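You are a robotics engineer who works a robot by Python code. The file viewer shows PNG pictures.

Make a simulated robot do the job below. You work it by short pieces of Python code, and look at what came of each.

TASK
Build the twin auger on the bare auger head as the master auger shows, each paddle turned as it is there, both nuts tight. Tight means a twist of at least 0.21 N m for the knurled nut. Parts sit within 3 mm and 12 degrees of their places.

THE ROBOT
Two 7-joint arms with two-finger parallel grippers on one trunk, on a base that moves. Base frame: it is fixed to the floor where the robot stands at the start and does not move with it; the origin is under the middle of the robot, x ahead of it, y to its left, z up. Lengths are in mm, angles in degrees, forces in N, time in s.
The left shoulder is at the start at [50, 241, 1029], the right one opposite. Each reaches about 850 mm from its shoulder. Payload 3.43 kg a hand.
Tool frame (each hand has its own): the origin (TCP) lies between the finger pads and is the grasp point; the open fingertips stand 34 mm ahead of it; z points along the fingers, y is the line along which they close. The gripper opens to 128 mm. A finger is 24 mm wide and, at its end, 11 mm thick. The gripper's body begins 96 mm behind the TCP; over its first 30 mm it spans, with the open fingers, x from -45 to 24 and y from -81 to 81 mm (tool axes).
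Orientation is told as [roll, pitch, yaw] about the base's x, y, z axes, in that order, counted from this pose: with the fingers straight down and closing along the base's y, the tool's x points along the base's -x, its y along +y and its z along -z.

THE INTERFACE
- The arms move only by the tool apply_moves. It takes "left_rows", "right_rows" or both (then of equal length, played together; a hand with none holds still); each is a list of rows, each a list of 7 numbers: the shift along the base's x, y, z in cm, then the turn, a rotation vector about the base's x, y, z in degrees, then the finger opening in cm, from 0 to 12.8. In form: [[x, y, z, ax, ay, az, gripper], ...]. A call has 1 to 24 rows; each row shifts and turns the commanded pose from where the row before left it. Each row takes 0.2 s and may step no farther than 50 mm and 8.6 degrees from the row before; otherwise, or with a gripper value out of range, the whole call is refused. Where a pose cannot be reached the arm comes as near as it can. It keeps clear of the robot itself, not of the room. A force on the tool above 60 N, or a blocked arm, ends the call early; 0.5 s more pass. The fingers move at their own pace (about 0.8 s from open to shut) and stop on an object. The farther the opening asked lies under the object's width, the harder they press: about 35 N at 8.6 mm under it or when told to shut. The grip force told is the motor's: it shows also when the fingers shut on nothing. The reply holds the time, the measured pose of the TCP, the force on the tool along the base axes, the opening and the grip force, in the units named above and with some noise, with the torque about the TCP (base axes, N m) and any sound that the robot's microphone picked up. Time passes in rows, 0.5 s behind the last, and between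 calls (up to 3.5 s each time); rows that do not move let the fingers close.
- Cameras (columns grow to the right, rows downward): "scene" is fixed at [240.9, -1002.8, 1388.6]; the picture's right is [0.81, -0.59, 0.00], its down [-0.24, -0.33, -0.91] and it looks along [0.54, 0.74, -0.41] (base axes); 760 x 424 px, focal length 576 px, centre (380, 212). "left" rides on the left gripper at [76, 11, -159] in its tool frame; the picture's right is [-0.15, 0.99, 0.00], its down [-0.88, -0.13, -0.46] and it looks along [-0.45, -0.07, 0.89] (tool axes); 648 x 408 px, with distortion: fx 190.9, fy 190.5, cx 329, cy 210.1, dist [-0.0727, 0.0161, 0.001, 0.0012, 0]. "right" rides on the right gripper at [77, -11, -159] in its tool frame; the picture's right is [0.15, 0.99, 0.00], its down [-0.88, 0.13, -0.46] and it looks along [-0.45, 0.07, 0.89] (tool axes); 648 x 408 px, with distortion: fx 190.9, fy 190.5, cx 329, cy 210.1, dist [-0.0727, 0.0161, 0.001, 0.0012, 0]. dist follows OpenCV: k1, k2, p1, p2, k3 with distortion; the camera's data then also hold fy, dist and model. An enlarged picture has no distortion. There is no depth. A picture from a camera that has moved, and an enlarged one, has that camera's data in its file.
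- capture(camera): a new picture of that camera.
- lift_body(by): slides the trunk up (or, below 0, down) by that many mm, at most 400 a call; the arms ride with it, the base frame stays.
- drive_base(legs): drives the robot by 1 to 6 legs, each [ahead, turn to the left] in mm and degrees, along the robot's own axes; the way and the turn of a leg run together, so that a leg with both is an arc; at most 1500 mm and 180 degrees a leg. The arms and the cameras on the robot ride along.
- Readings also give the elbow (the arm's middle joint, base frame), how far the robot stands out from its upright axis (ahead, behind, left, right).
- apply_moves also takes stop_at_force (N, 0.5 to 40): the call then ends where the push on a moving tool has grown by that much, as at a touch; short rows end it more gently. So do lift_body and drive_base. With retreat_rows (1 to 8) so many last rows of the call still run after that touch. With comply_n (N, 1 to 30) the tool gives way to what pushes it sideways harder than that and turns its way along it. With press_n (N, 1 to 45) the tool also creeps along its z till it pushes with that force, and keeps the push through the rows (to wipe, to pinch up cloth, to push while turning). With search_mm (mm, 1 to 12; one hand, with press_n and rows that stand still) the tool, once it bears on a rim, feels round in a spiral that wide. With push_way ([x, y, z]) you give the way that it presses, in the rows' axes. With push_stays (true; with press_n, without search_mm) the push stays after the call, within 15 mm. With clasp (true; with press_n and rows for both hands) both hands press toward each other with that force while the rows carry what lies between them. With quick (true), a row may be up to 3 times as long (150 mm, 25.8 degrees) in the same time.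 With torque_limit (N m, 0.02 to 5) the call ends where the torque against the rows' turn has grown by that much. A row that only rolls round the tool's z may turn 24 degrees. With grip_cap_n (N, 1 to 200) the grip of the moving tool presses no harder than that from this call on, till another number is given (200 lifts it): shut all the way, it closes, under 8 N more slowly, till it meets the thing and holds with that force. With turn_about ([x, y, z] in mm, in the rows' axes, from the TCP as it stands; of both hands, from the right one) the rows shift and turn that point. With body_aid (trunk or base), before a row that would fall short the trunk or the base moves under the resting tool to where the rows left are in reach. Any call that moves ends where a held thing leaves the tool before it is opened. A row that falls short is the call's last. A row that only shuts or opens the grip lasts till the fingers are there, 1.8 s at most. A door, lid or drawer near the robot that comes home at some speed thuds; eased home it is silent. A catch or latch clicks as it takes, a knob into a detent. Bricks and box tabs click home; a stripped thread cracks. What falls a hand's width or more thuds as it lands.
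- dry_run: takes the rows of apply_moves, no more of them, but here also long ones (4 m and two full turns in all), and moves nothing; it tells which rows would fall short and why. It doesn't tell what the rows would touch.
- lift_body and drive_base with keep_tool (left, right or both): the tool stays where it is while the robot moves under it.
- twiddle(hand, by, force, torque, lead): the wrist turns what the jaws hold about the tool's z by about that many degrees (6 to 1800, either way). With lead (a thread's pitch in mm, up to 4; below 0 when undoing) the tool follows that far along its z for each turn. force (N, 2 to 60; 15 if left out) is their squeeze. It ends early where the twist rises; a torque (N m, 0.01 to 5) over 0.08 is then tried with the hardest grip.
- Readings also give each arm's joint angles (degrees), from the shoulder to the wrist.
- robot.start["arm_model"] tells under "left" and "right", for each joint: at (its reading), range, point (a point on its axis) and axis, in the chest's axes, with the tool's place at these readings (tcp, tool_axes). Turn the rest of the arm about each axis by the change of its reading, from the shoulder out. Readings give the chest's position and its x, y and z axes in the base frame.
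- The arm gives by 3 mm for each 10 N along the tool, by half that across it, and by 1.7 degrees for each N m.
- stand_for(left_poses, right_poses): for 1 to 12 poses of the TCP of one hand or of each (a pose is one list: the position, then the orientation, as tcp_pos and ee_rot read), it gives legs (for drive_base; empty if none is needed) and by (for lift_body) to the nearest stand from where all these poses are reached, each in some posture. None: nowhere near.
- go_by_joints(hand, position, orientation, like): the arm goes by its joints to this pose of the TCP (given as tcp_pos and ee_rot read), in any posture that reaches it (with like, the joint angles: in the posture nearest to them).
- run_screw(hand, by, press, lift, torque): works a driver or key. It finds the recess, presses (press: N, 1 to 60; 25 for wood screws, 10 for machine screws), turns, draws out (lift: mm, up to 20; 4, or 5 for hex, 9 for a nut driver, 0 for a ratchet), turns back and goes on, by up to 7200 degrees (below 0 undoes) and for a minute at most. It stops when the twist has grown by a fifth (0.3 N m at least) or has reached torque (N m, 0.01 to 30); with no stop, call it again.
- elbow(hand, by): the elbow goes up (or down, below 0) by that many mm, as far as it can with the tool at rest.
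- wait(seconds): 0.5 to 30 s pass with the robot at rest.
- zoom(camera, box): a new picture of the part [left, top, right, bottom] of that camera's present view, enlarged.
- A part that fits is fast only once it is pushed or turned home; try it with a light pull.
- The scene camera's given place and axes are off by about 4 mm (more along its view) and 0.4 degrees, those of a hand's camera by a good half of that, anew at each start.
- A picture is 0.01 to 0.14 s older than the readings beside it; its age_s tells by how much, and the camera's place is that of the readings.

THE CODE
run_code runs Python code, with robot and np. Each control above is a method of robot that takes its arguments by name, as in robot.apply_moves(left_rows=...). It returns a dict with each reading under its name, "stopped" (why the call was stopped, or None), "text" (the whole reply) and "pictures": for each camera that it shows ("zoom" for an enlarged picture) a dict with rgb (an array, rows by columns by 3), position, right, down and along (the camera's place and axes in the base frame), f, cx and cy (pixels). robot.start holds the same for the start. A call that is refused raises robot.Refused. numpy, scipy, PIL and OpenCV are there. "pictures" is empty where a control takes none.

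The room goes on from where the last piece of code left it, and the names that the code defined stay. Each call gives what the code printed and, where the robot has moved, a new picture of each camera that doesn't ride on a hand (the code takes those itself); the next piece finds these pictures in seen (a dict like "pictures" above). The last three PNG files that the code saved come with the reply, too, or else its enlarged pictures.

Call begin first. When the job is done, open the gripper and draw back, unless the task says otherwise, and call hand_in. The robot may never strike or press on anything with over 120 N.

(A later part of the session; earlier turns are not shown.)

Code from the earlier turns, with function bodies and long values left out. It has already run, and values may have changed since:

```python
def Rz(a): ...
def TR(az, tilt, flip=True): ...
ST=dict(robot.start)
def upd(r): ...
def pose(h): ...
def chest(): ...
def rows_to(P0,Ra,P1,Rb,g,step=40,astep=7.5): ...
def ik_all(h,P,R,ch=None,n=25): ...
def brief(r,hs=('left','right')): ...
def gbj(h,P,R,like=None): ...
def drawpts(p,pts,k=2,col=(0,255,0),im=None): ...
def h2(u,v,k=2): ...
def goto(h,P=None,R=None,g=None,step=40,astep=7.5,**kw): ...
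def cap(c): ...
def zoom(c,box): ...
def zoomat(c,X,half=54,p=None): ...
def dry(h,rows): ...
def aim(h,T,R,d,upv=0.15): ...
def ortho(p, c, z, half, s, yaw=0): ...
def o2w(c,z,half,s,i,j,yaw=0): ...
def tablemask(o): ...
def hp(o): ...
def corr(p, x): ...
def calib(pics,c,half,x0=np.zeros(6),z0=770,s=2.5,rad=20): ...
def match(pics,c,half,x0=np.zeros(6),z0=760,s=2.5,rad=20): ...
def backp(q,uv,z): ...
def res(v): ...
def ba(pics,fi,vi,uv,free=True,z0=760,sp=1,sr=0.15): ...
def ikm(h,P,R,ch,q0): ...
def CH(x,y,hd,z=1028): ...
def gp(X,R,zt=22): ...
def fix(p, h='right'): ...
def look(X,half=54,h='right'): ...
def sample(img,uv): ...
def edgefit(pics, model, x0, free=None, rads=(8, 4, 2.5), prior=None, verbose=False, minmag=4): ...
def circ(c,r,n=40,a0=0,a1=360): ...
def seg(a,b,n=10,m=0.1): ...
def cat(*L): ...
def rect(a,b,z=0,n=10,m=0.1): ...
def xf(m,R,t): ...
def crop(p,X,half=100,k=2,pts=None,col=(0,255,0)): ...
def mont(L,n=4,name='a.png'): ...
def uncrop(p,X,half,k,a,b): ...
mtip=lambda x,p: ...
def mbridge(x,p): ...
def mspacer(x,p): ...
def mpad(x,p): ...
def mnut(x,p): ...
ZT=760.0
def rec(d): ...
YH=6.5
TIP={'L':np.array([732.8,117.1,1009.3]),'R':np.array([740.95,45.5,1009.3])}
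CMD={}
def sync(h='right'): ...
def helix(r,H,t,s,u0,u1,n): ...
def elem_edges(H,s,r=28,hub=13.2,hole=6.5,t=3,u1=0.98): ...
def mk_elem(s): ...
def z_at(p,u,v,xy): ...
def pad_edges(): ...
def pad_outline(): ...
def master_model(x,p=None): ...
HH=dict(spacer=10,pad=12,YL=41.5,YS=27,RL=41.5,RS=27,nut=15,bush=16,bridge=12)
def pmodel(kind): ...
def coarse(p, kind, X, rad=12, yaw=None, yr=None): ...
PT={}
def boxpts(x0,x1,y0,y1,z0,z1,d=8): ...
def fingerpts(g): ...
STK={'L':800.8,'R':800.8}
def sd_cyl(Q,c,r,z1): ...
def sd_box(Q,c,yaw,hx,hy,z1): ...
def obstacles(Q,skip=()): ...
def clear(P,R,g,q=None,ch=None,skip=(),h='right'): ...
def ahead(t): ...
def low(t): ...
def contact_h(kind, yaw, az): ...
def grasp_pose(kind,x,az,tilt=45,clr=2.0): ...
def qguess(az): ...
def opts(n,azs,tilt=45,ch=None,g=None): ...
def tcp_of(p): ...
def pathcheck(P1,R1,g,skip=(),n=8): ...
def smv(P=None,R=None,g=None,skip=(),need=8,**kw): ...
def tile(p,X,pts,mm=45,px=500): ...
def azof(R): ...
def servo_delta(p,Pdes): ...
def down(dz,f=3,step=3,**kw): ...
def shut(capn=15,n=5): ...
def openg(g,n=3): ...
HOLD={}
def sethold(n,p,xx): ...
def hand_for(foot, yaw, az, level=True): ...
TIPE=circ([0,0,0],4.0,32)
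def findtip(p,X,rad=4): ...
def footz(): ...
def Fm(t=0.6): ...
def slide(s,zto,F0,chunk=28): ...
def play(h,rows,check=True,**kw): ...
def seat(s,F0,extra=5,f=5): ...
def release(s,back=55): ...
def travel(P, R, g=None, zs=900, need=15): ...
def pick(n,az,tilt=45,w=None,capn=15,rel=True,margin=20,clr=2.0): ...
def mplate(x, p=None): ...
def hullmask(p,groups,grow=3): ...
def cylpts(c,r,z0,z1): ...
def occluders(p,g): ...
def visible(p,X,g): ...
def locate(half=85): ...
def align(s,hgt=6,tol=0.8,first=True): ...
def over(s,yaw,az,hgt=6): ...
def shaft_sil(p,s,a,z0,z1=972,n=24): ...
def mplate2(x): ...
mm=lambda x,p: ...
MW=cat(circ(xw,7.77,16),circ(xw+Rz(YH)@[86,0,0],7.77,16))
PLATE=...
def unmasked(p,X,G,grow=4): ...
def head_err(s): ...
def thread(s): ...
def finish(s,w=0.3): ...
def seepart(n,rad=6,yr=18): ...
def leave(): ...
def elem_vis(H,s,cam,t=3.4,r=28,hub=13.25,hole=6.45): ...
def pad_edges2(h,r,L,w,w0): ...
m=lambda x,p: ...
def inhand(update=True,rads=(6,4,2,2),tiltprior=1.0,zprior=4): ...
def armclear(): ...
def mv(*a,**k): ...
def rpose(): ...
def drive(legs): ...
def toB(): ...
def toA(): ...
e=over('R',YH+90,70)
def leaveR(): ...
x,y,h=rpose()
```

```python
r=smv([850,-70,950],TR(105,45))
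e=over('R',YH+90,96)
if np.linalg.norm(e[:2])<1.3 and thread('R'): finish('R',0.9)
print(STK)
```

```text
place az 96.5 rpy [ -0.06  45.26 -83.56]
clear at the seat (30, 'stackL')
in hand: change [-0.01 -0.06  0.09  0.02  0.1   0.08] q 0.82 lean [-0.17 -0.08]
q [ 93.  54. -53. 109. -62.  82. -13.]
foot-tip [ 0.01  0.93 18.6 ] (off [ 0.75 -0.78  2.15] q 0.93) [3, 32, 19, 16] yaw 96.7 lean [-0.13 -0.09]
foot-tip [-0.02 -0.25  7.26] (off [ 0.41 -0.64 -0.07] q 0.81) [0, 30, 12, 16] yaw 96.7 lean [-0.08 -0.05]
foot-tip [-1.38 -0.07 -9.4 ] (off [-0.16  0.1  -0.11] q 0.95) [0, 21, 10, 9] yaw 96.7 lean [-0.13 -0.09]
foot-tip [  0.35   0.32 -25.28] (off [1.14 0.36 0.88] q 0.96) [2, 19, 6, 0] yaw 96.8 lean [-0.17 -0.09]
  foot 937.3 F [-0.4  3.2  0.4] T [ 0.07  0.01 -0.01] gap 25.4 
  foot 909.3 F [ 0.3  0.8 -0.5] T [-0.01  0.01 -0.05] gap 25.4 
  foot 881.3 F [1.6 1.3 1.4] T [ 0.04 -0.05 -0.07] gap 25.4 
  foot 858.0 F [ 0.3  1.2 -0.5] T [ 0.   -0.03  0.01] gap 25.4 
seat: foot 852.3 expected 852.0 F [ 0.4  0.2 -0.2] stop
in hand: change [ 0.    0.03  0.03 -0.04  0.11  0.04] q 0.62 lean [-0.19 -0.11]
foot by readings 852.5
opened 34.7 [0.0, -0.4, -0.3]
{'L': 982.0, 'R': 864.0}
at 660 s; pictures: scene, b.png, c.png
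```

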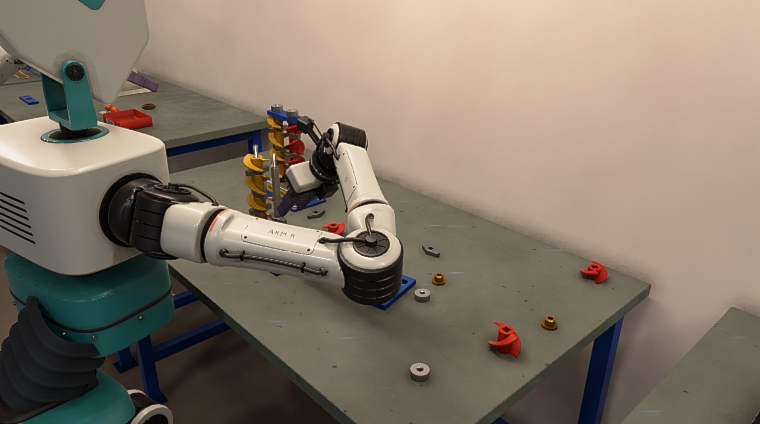

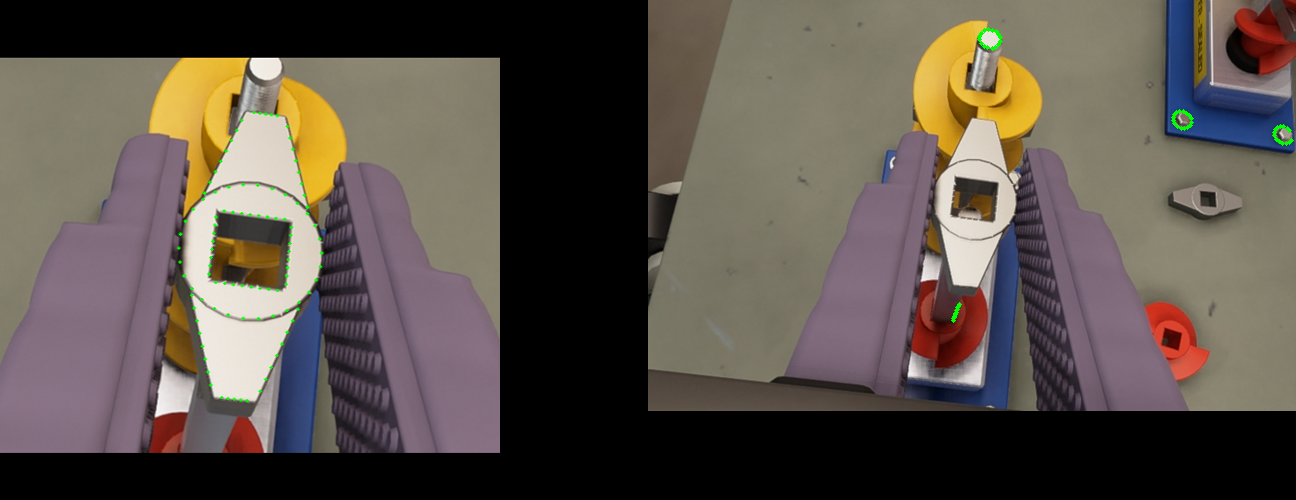

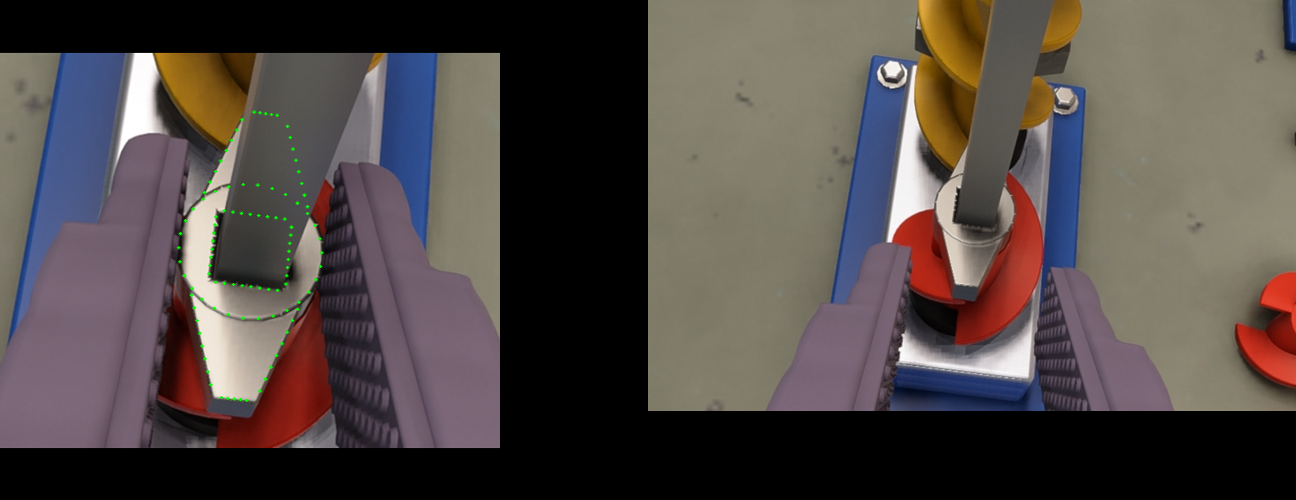

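```python
def putdown(xy,az):
    k=HOLD['kind']; n=HOLD['name']; R=CMD['right'][1]; R=Rz(az-azof(R))@R; Rp=R@HOLD['R']; yw=np.degrees(np.arctan2(Rp[1,0],Rp[0,0]))
    P,R=hand_for(np.r_[xy,ZT+40],yw,az); travel(P,R); p,t0=inhand(); P,R=hand_for(np.r_[xy,ZT+7],yw,az); smv(P,R,step=8,need=3)
    r=down(12,f=3,step=1.2); print('foot',footz(),'touch',bool(r['stopped']))
    if not r['stopped']: raise RuntimeError('no touch')
    openg(ST['right_finger_gap']+16,4); r=mv(CMD['right'][0]+[0,0,45],step=8)
    HOLD.clear(); PT[n]=[k,np.r_[xy,ZT+HH[k],yw]]; p,t,q,xx=seepart(n); mont([t0,t],4,'b.png')
leaveR()
r=smv([880,-40,950],TR(70,45))
pick('redS1',PT['redS1'][1][3]-180+66)
```

```text
redS1 seen [902.13  77.13 786.76 176.12] shift [ 0.45 -2.68  0.76 -1.05] score 0.79 0.75
redS1 seen [902.1   77.97 787.18 175.94] shift [-0.03  0.84  1.18 -0.18] score 0.79 0.72
redS1 seen [902.19  77.53 786.88 175.95] shift [ 0.09 -0.44  0.88  0.01] score 0.80 0.68
left to go [ 0.18  0.36 -0.42]
grip 54.8 13.2 [-0.3, 1.3, -0.4]
redS1 seen [900.9   77.89 788.14 175.6 ] shift [-1.28  0.35  2.14 -0.35] score 0.78 0.65
in hand: change [ 0.23  0.26 -0.85 -0.17  0.31  0.02] q 0.77 lean [-0.15 -0.26]
weight [ 0.3 -0.6 -0.8] gap 54.8
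at 673 s; pictures: scene, a.png
```

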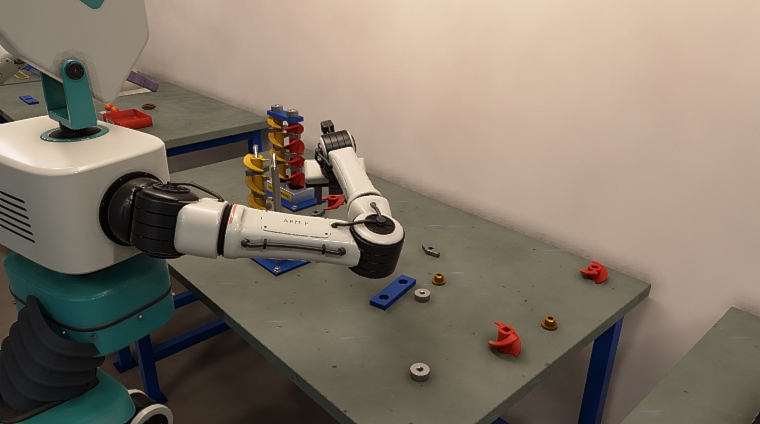

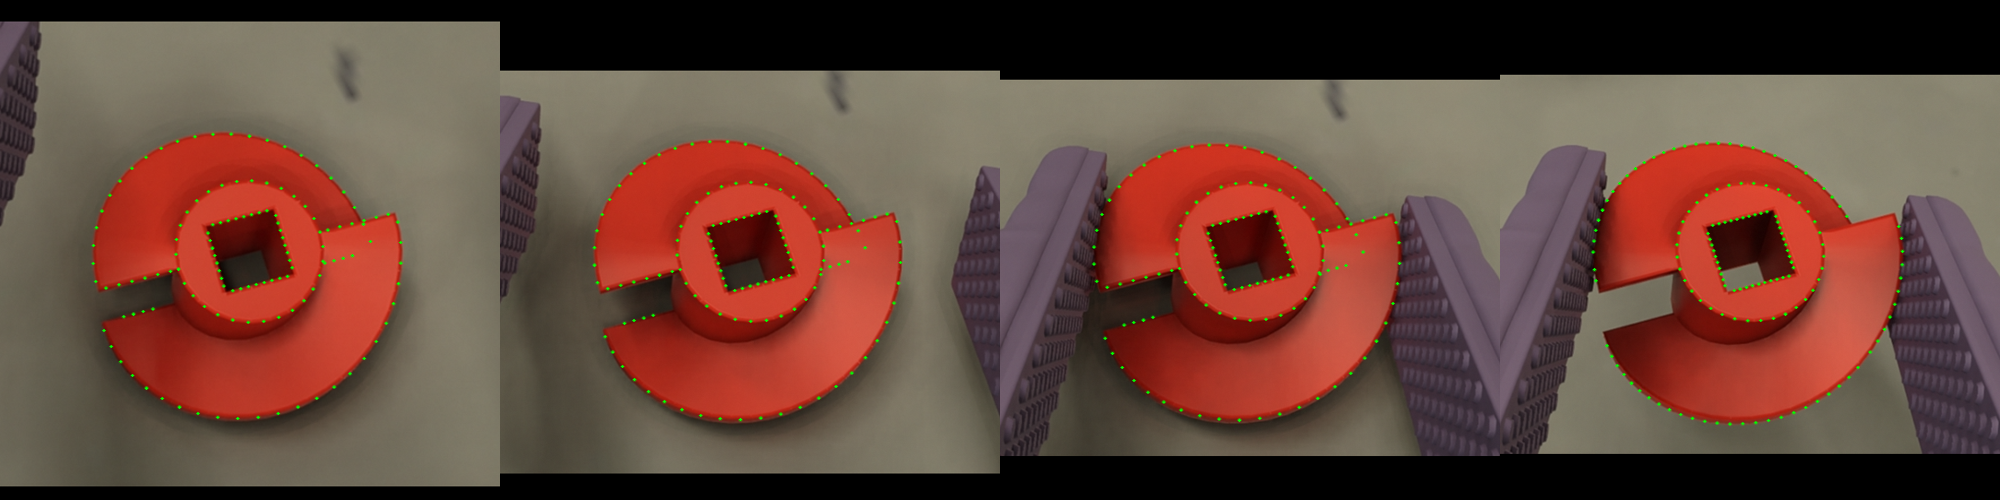

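```python
putdown(np.array([945,-70]),105)
yw=PT['redS1'][1][3]%180; print(yw); opts('redS1',[yw])
pick('redS1',yw)
```

```text
in hand: change [ 0.06 -0.24  0.19  0.19 -0.06  0.04] q 0.67 lean [ 0.15 -0.04]
foot 761.5249432479105 touch True
redS1 seen [ 946.65  -70.01  787.62 -141.62] shift [ 1.65 -0.01  1.62 -0.16] score 0.81 0.72
38.38411202356153
redS1 az 38.38411202356153 tilt 45 margin 31 [  76   71  -87  113 -123   43   37] (35, 'pad5')
redS1 seen [ 946.32  -70.25  787.26 -141.62] shift [-0.33 -0.24  1.26  0.  ] score 0.81 0.79
redS1 seen [ 945.52  -70.11  786.62 -141.59] shift [-0.8   0.14  0.62  0.03] score 0.80 0.77
redS1 seen [ 945.71  -70.03  787.21 -141.61] shift [ 0.19  0.08  1.21 -0.02] score 0.81 0.74
left to go [-0.48 -0.25  0.42]
grip 55.3 13.8 [0.6, -0.1, 0.5]
redS1 seen [ 945.69  -70.17  787.36 -141.61] shift [-0.01 -0.14  1.36  0.  ] score 0.79 0.74
in hand: change [ 0.49  0.15 -0.99 -0.39  0.14  0.16] q 0.81 lean [-0.22  0.07]
weight [ 0.1 -0.5  0.3] gap 55.3
at 697 s; pictures: scene, b.png, a.png
```

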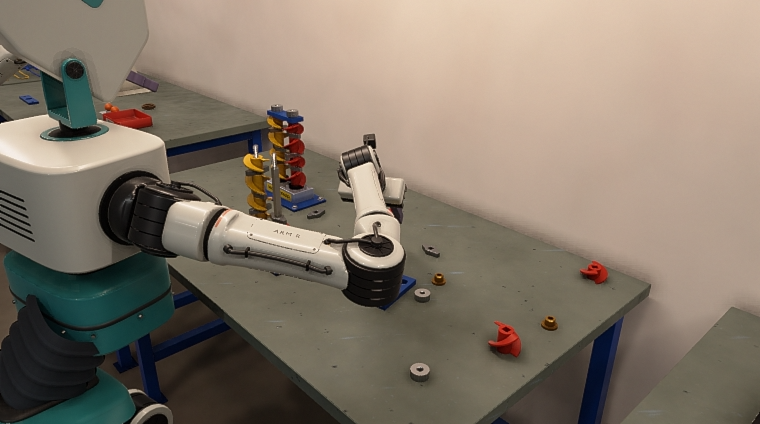

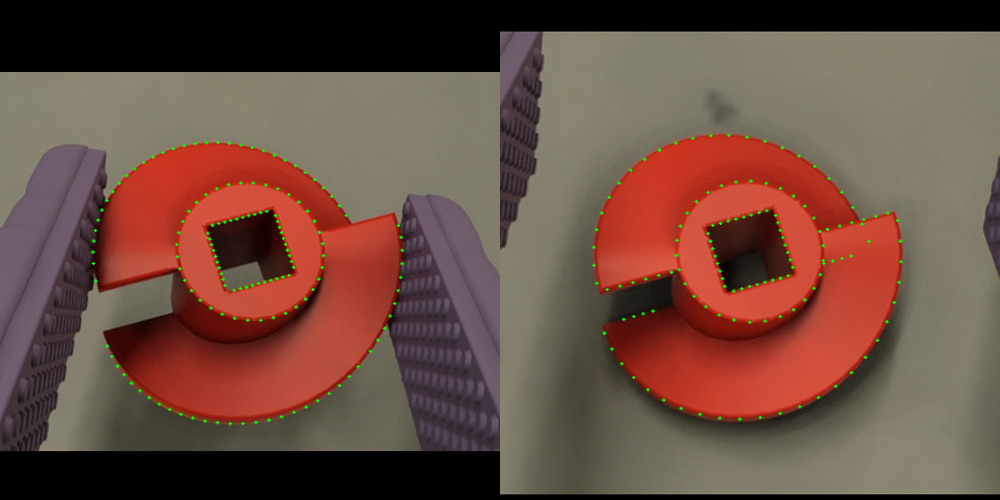

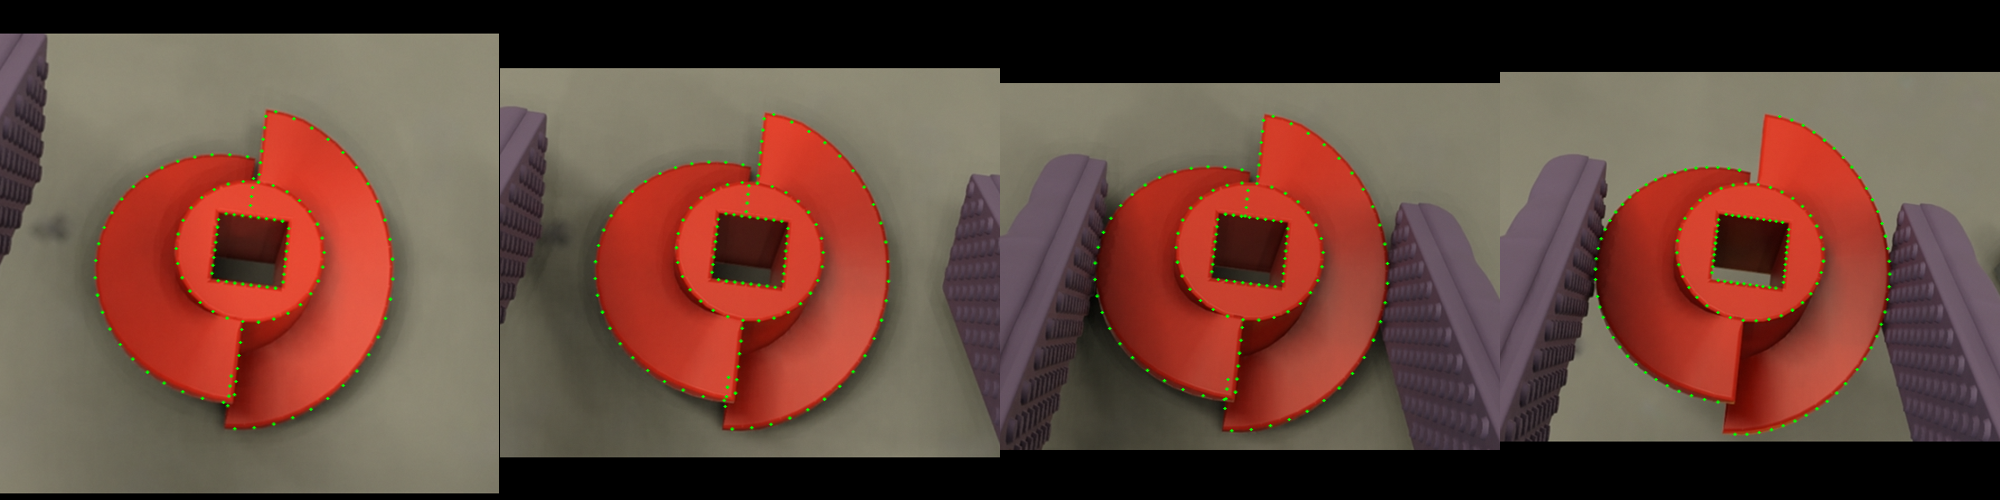

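```python
r=smv([870,-90,950],TR(85,45))
e=over('R',YH+90,96)
if np.linalg.norm(e[:2])<1.3 and thread('R'): finish('R')
print(STK)
```

```text
place az 96.6 rpy [ -0.1   44.93 -83.51]
clear at the seat (35, 'stackL')
in hand: change [ 0.01 -0.06 -0.15 -0.22  0.06 -0.06] q 0.74 lean [0.08 0.06]
q [ 91.  53. -50. 109. -63.  84. -12.]
foot-tip [ 0.57  0.05 19.47] (off [ 0.83 -0.74  2.24] q 0.89) [19, 32, 13, 16] yaw -83.6 lean [ 0.19 -0.04]
foot-tip [-0.37  0.6   6.  ] (off [ 0.63  0.31 -0.04] q 0.93) [17, 32, 11, 16] yaw -83.6 lean [ 0.22 -0.04]
foot-tip [-0.95 -1.09 -8.46] (off [-0.2  -0.22  0.51] q 0.97) [17, 24, 5, 16] yaw -83.6 lean [ 0.13 -0.15]
foot-tip [  0.62   1.55 -26.07] (off [ 0.7  -0.1  -0.08] q 0.70) [9, 16, 2, 0] yaw -83.6 lean [ 0.17 -0.1 ]
  foot 937.3 F [-0.2  2.1  0.8] T [ 0.04 -0.02 -0.01] gap 55.3 
  foot 909.3 F [-0.7  0.2 -0.4] T [-0.02  0.   -0.01] gap 55.3 
  foot 881.3 F [-1.3  2.4 -0.1] T [0.03 0.02 0.03] gap 55.3 
  foot 870.0 F [-0.5  2.   1.6] T [ 0.08  0.02 -0.02] gap 55.3 
seat: foot 864.0 expected 864.0 F [3.9 1.3 1.4] stop
in hand: change [ 0.05 -0.1  -0.2  -2.2  -0.22 -0.75] q 0.60 lean [0.73 0.02]
foot by readings 864.7
opened 64.2 [0.1, 0.0, -0.2]
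{'L': 982.0, 'R': 890.0}
at 728 s; pictures: scene, b.png, c.png
```

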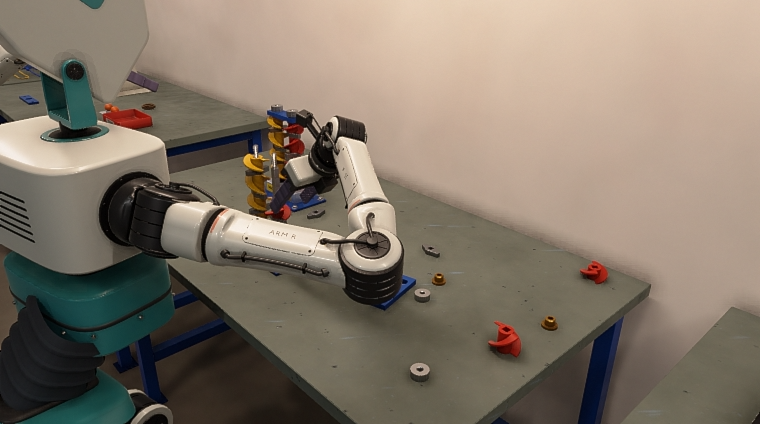

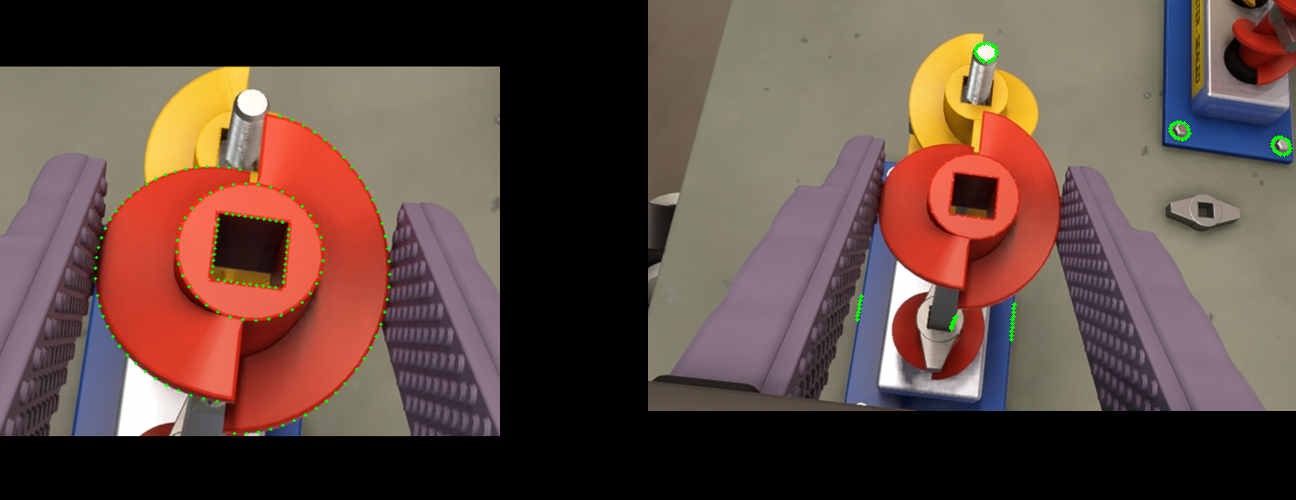

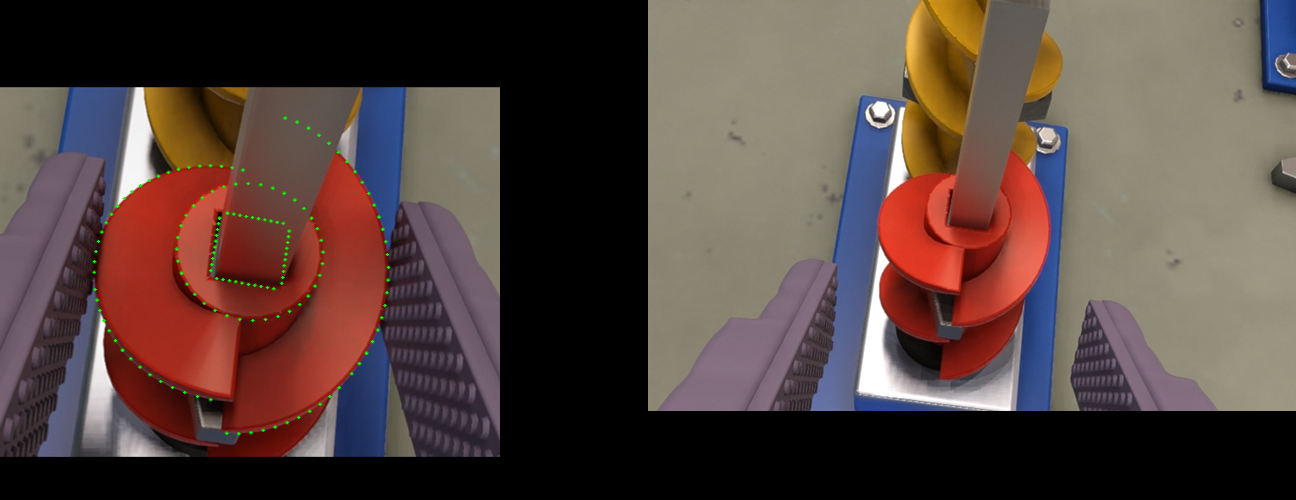

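```python
leaveR()
r=smv([930,-50,940],TR(101,45)); print(armclear(),r['right_elbow'])
r=smv([928,80,910]); print(armclear(),r['right_elbow'])
r=smv([925,170,900]); print(armclear(),r['right_elbow'])
if armclear()[0]>45: pick('pad1',PT['pad1'][1][3]+90,w=56,margin=16); print(armclear())
```

```text
(160, 'nut2') [717.5, -351.7, 993.8]
(149, 'bridge') [742.7, -270.4, 986.4]
(125, 'shaftR') [750.0, -199.6, 991.8]
pad1 seen [922.38 197.15 773.1    9.48] shift [ 0.44  2.32  1.1  -1.44] score 0.87 0.72
pad1 seen [921.99 197.09 771.08   9.28] shift [-0.38 -0.06 -0.92 -0.2 ] score 0.86 0.68
pad1 seen [922.   196.74 771.17   9.5 ] shift [ 0.01 -0.35 -0.83  0.22] score 0.86 0.67
left to go [-0.15  0.12 -0.49]
grip 55.5 13.0 [-0.2, -0.5, 0.4]
pad1 seen [921.87 196.79 772.02   9.51] shift [-0.13  0.05  0.02  0.01] score 0.84 0.73
in hand: change [ 0.07 -0.05  0.02 -0.02  0.17 -0.02] q 0.69 lean [-0.01 -0.03]
weight [-0.5  0.3 -1.2] gap 55.5
(113, 'shaftR')
at 745 s; pictures: scene, a.png
```

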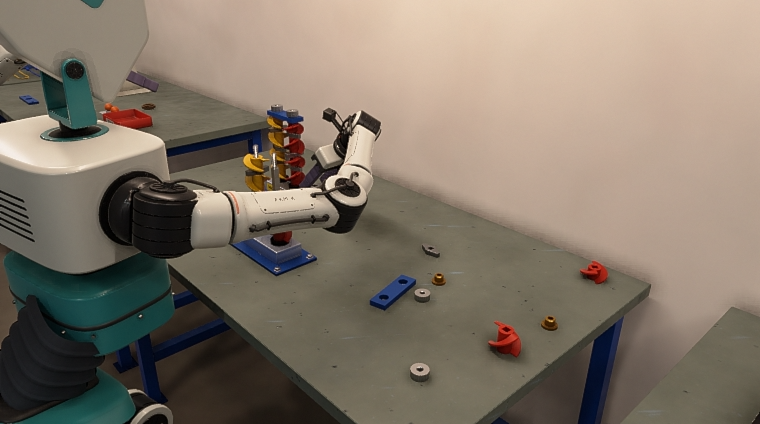

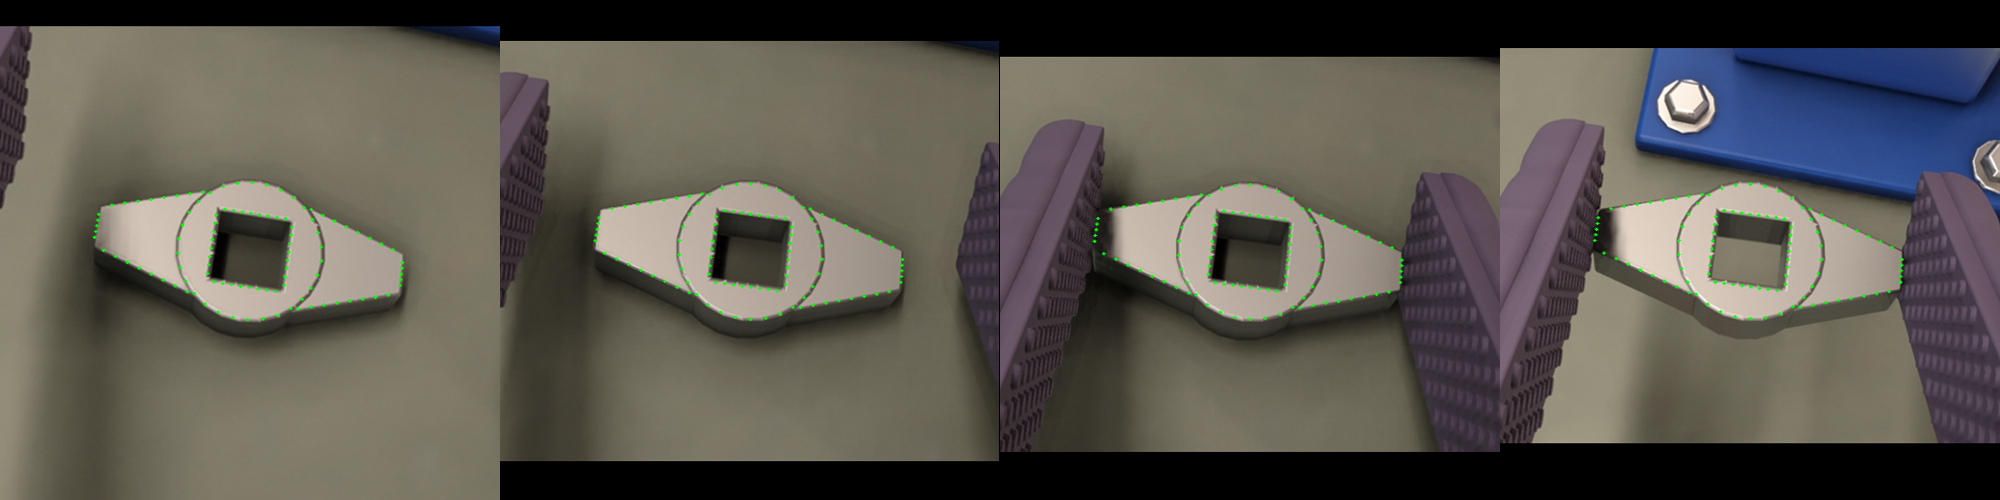

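```python
r=smv([915,60,920]); r=smv([880,-40,960])
e=over('R',YH,96)
if np.linalg.norm(e[:2])<1.3 and thread('R'): finish('R',0.9)
print(STK)
```

```text
place az 96.5 rpy [  0.1   44.8  -83.38]
clear at the seat (35, 'stackL')
in hand: change [ 0.04  0.34 -0.59 -0.    0.23  0.06] q 0.75 lean [-0.07 -0.09]
q [ 90.  52. -49. 110. -64.  84. -11.]
foot-tip [-2.32 -0.31 17.98] (off [ 1.18 -1.18  0.3 ] q 0.76) [22, 32, 5, 16] yaw 6.7 lean [-0.08 -0.04]
foot-tip [0.8  0.11 6.57] (off [0.29 1.18 0.08] q 0.90) [12, 27, 5, 16] yaw 6.7 lean [-0.05 -0.13]
foot-tip [ 0.47 -0.46  6.04] (off [-0.45  0.36  0.15] q 0.93) [14, 28, 3, 16] yaw 6.7 lean [-0.09 -0.12]
foot-tip [-1.12 -0.86 -9.48] (off [0.78 1.02 0.04] q 0.90) [14, 20, 0, 6] yaw 6.8 lean [-0.1  -0.13]
foot-tip [  1.34  -0.79 -25.92] (off [0.55 0.94 0.01] q 0.93) [14, 16, 0, 0] yaw 6.7 lean [-0.02 -0.11]
  foot 937.3 F [3.2 1.2 1.6] T [-0.01 -0.06 -0.06] gap 55.5 
  foot 909.3 F [-0.3 -2.6  0.6] T [-0.03 -0.02  0.03] gap 55.5 
  foot 896.0 F [-1.6  2.   0.9] T [0.   0.03 0.02] gap 55.5 
seat: foot 890.2 expected 890.0 F [0.8 0.4 1.4] stop
in hand: change [-0.01  0.04 -0.02  0.02  0.18  0.01] q 0.68 lean [-0.12 -0.29]
foot by readings 890.2
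opened 64.6 [0.1, 0.9, 0.3]
{'L': 982.0, 'R': 902.0}
at 775 s; pictures: scene, b.png, c.png
```

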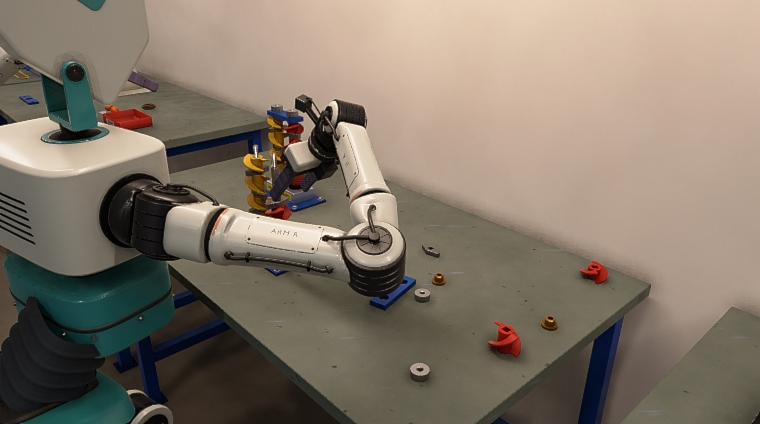

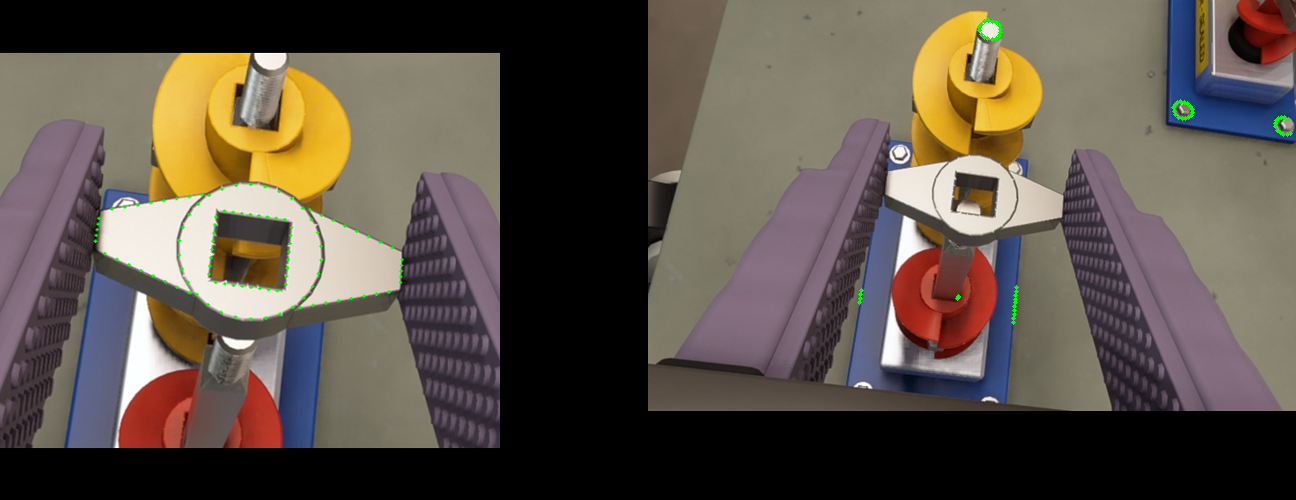

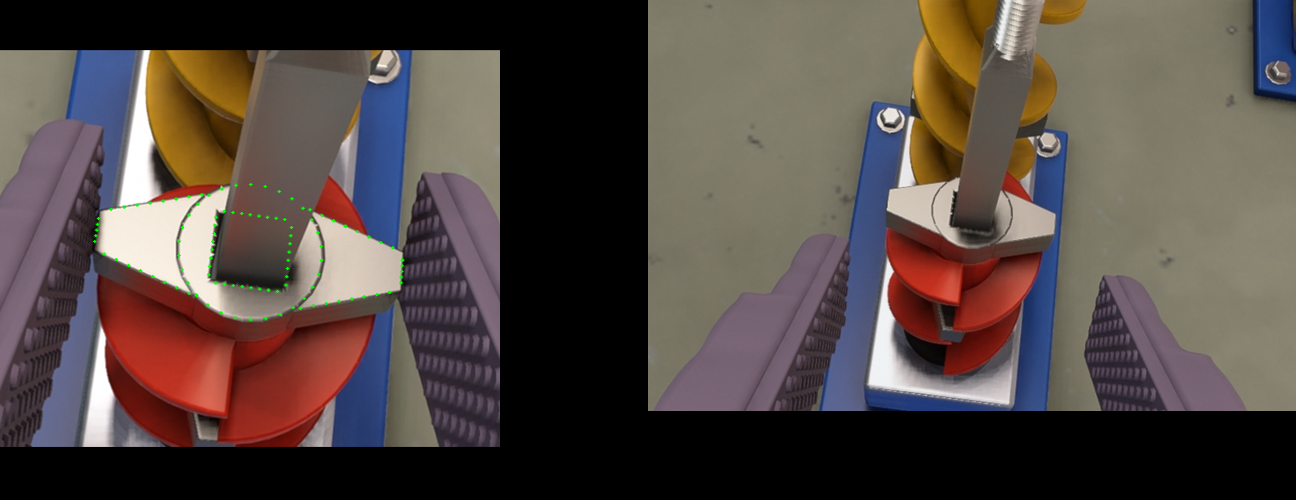

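```python
leaveR()
r=smv([870,-330,960],TR(65,45))
pick('redL2',62)
```

```text
redL2 seen [ 904.94 -476.66  802.35   91.16] shift [-1.54 -1.25  0.35 -1.27] score 0.80 0.61
redL2 seen [ 905.13 -476.64  802.59   91.2 ] shift [0.18 0.02 0.59 0.04] score 0.80 0.63
redL2 seen [ 906.04 -477.15  801.74   91.16] shift [ 0.91 -0.51 -0.26 -0.04] score 0.80 0.60
left to go [ 0.99 -0.1  -0.99]
grip 55.3 13.3 [0.4, 0.4, 0.0]
redL2 seen [ 905.06 -477.92  804.09   91.23] shift [-0.98 -0.77  2.09  0.07] score 0.77 0.68
in hand: change [ 0.49  0.47 -1.25 -0.06  0.3   0.49] q 0.73 lean [-0.55  0.03]
weight [-0.8  0.4 -0.2] gap 55.3
at 790 s; pictures: scene, a.png
```

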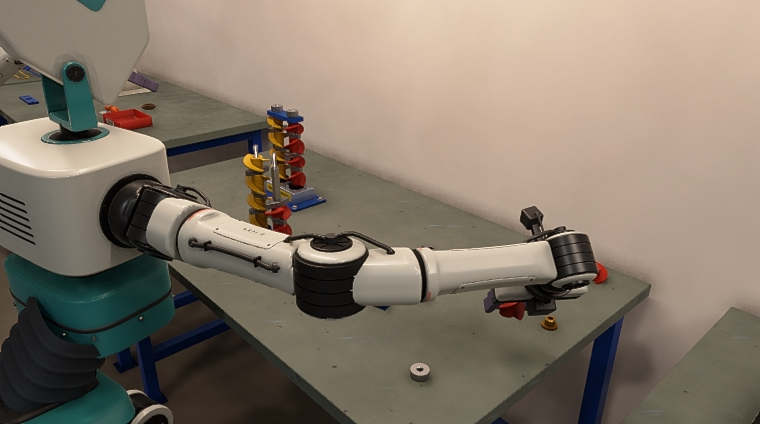

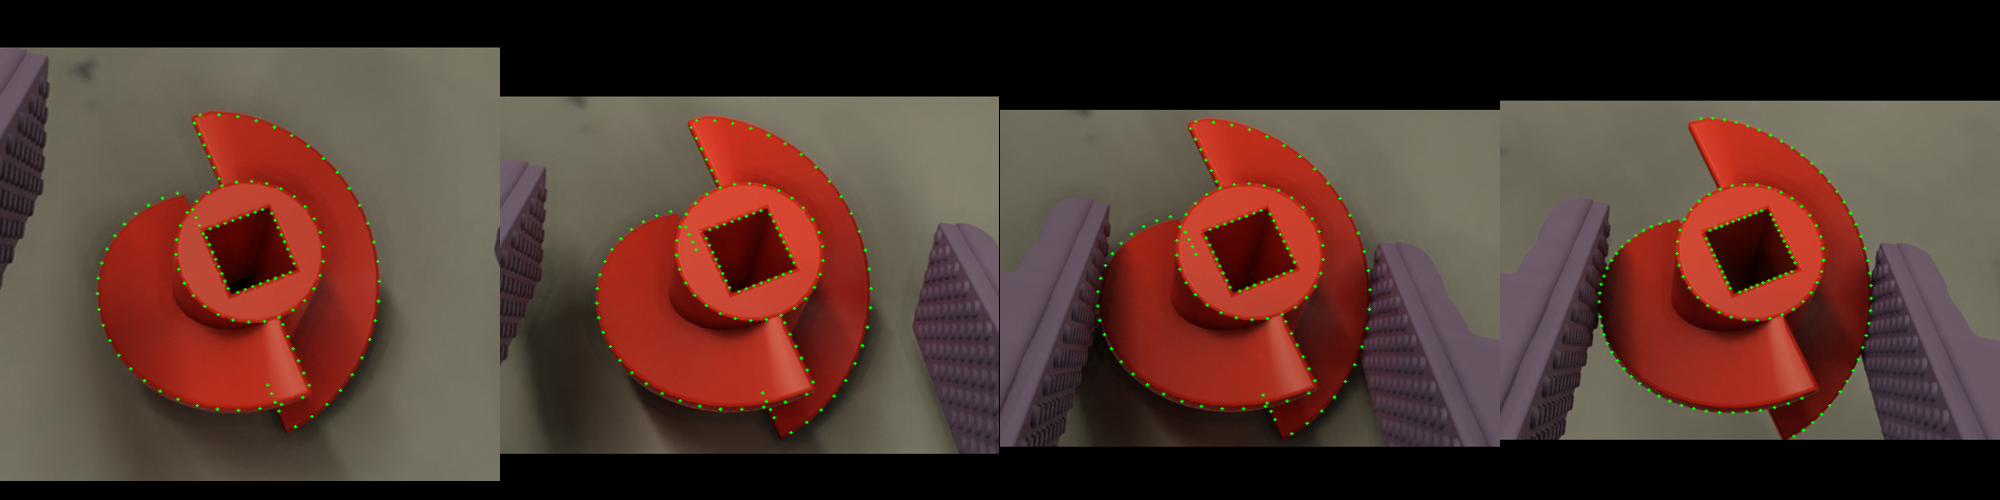

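```python
r=smv([920,-130,970],TR(80,45))
x,y,h=rpose(); r=drive([[0,-h],[-20,0]])
r=smv([800,-150,970],TR(66,45))
e=over('R',YH+90,66)
if np.linalg.norm(e[:2])<1.3 and thread('R'): finish('R')
print(STK)
```

```text
drove [294.2   0.4   0. ] stop None hand [817.8, -329.9, 973.6] edge gap 100
place az 65.8 rpy [  -0.55   44.53 -114.55]
clear at the seat (17, 'stackL')
in hand: change [-0.04 -0.04 -0.03 -0.35  0.01 -0.05] q 0.67 lean [-0.29 -0.14]
q [ 96.  28. -58. 106. -86.  78.  15.]
foot-tip [ 2.63  1.16 14.62] (off [-0.06 -3.44  5.77] q 0.79) [8, 32, 0, 16] yaw 96.5 lean [-0.15  0.03]
foot-tip [-1.32 -1.41 11.39] (off [ 0.17  0.06 -0.02] q 0.91) [8, 32, 0, 16] yaw 96.5 lean [-0.05  0.04]
foot-tip [ 0.34 -0.33 11.83] (off [ 0.62  0.62 -0.06] q 0.89) [8, 32, 0, 16] yaw 96.6 lean [-0.02  0.07]
foot-tip [-0.01 -0.93 -7.7 ] (off [-0.2  -0.53  0.64] q 0.84) [10, 32, 0, 16] yaw 96.5 lean [-0.11 -0.08]
foot-tip [ -0.62  -1.12 -24.61] (off [-0.3   0.42 -0.03] q 0.80) [10, 23, 0, 16] yaw 96.6 lean [0.   0.07]
  foot 937.3 F [ 0.2 -1.8 -0.4] T [-0.05 -0.02  0.  ] gap 55.3 
  foot 909.3 F [-0.1 -2.8 -1.2] T [-0.08  0.04 -0.03] gap 55.3 
  foot 908.0 F [-0.2 -0.7  0.4] T [-0.04  0.   -0.02] gap 55.3 
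seat: foot 902.4 expected 902.0 F [-1.7  0.9  0.3] stop
in hand: change [-0.1  -0.06  0.32  0.88  0.22  0.12] q 0.64 lean [-0.41 -0.37]
foot by readings 902.2
opened 64.1 [1.5, -0.8, 0.7]
{'L': 982.0, 'R': 944.0}
at 824 s; pictures: scene, b.png, c.png
```

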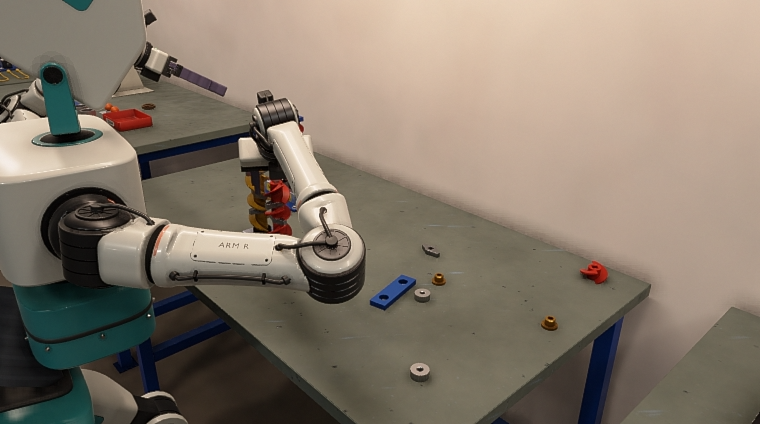

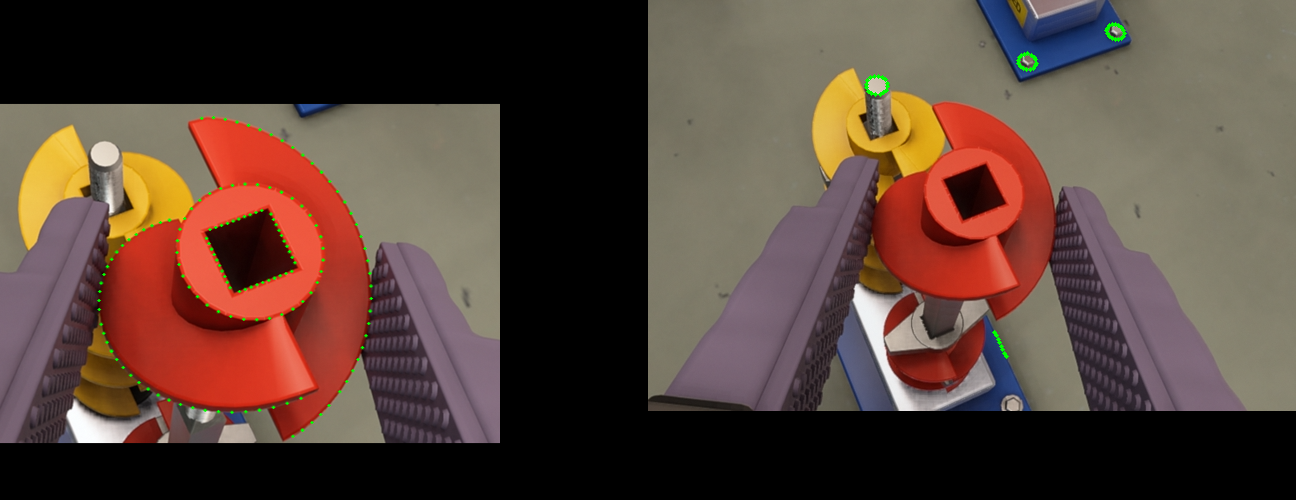

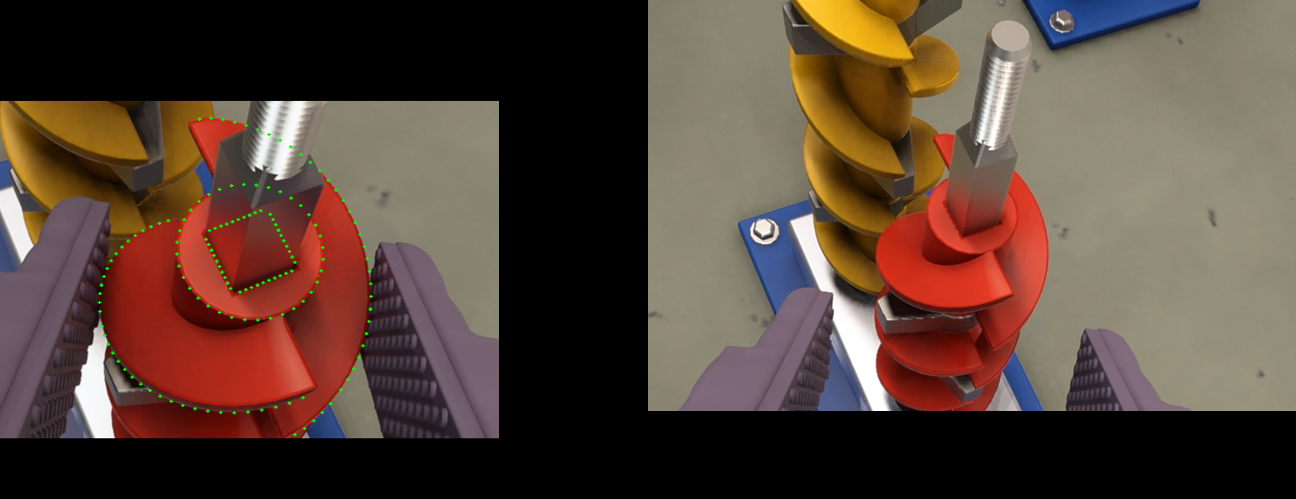

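```python
def head_err(s):
    P,R=pose('right'); p=look(P+R@HOLD['t']-[0,0,12],95); Pe,Re=tcp_of(p); G=occluders(p,ST['right_finger_gap']); o='L' if s=='R' else 'R'
    sel=lambda m,G:tuple(a[unmasked(p,m[0],G)] for a in m)
    parts=[sel(PLATE,G),sel(MW,G),sel((TIPE[0]+TIP[o],TIPE[1]),G[:4])]
    if STK[s]<950: parts.append(sel(shaft_sil(p,s,6.0,STK[s]+4,972,30),G[:4]))
    M=cat(*parts); m=lambda x,p:(M[0]+x,M[1])
    x,q=edgefit([p],m,np.zeros(3),[0,1],rads=(6,4,2.5))
    x,q=edgefit([p],m,x,[0,1,2],rads=(2,2),prior=lambda y:np.full(40,y[2]*0.3))
    f=Pe+Re@(HOLD['t']-HOLD['R'][:,2]*HH[HOLD['kind']]); e=f-x-TIP[s]; Rp=Re@HOLD['R']
    print('foot-tip',e,'(off',x,'q %.2f)'%q,[len(a[0]) for a in parts],'yaw %.1f'%np.degrees(np.arctan2(Rp[1,0],Rp[0,0])),'lean',np.degrees(Rp[:2,2]))
    return e,drawpts(p,m(x,p)[0],1),(q if len(M[0])>18 else 0)
leaveR()
r=smv([800,-340,980],TR(60,45))
r=toB()
pick('pad5',PT['pad5'][1][3],w=26.5,margin=18)
```

```text
drove [343.3   0.6  19.9] stop None hand [933.8, -146.0, 981.3] edge gap 51
pad5 seen [1035.43 -131.4   773.25   87.82] shift [ 0.9  -2.48  1.25  0.77] score 0.79 0.69
pad5 seen [1034.04 -131.16  772.98   87.89] shift [-1.39  0.24  0.98  0.07] score 0.87 0.81
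pad5 seen [1035.74 -130.98  771.6    87.91] shift [ 1.7   0.18 -0.4   0.02] score 0.86 0.80
left to go [-1.48 -1.13 -1.25]
grip 25.5 13.0 [0.3, 0.4, -0.5]
pad5 seen [1037.   -131.    772.38   87.88] shift [ 1.26 -0.03  0.38 -0.03] score 0.80 0.71
in hand: change [-0.   -0.05 -0.01  0.06 -0.45 -0.  ] q 0.69 lean [-0.    0.43]
weight [ 0.6  0.3 -0.8] gap 25.5
at 841 s; pictures: scene, a.png
```

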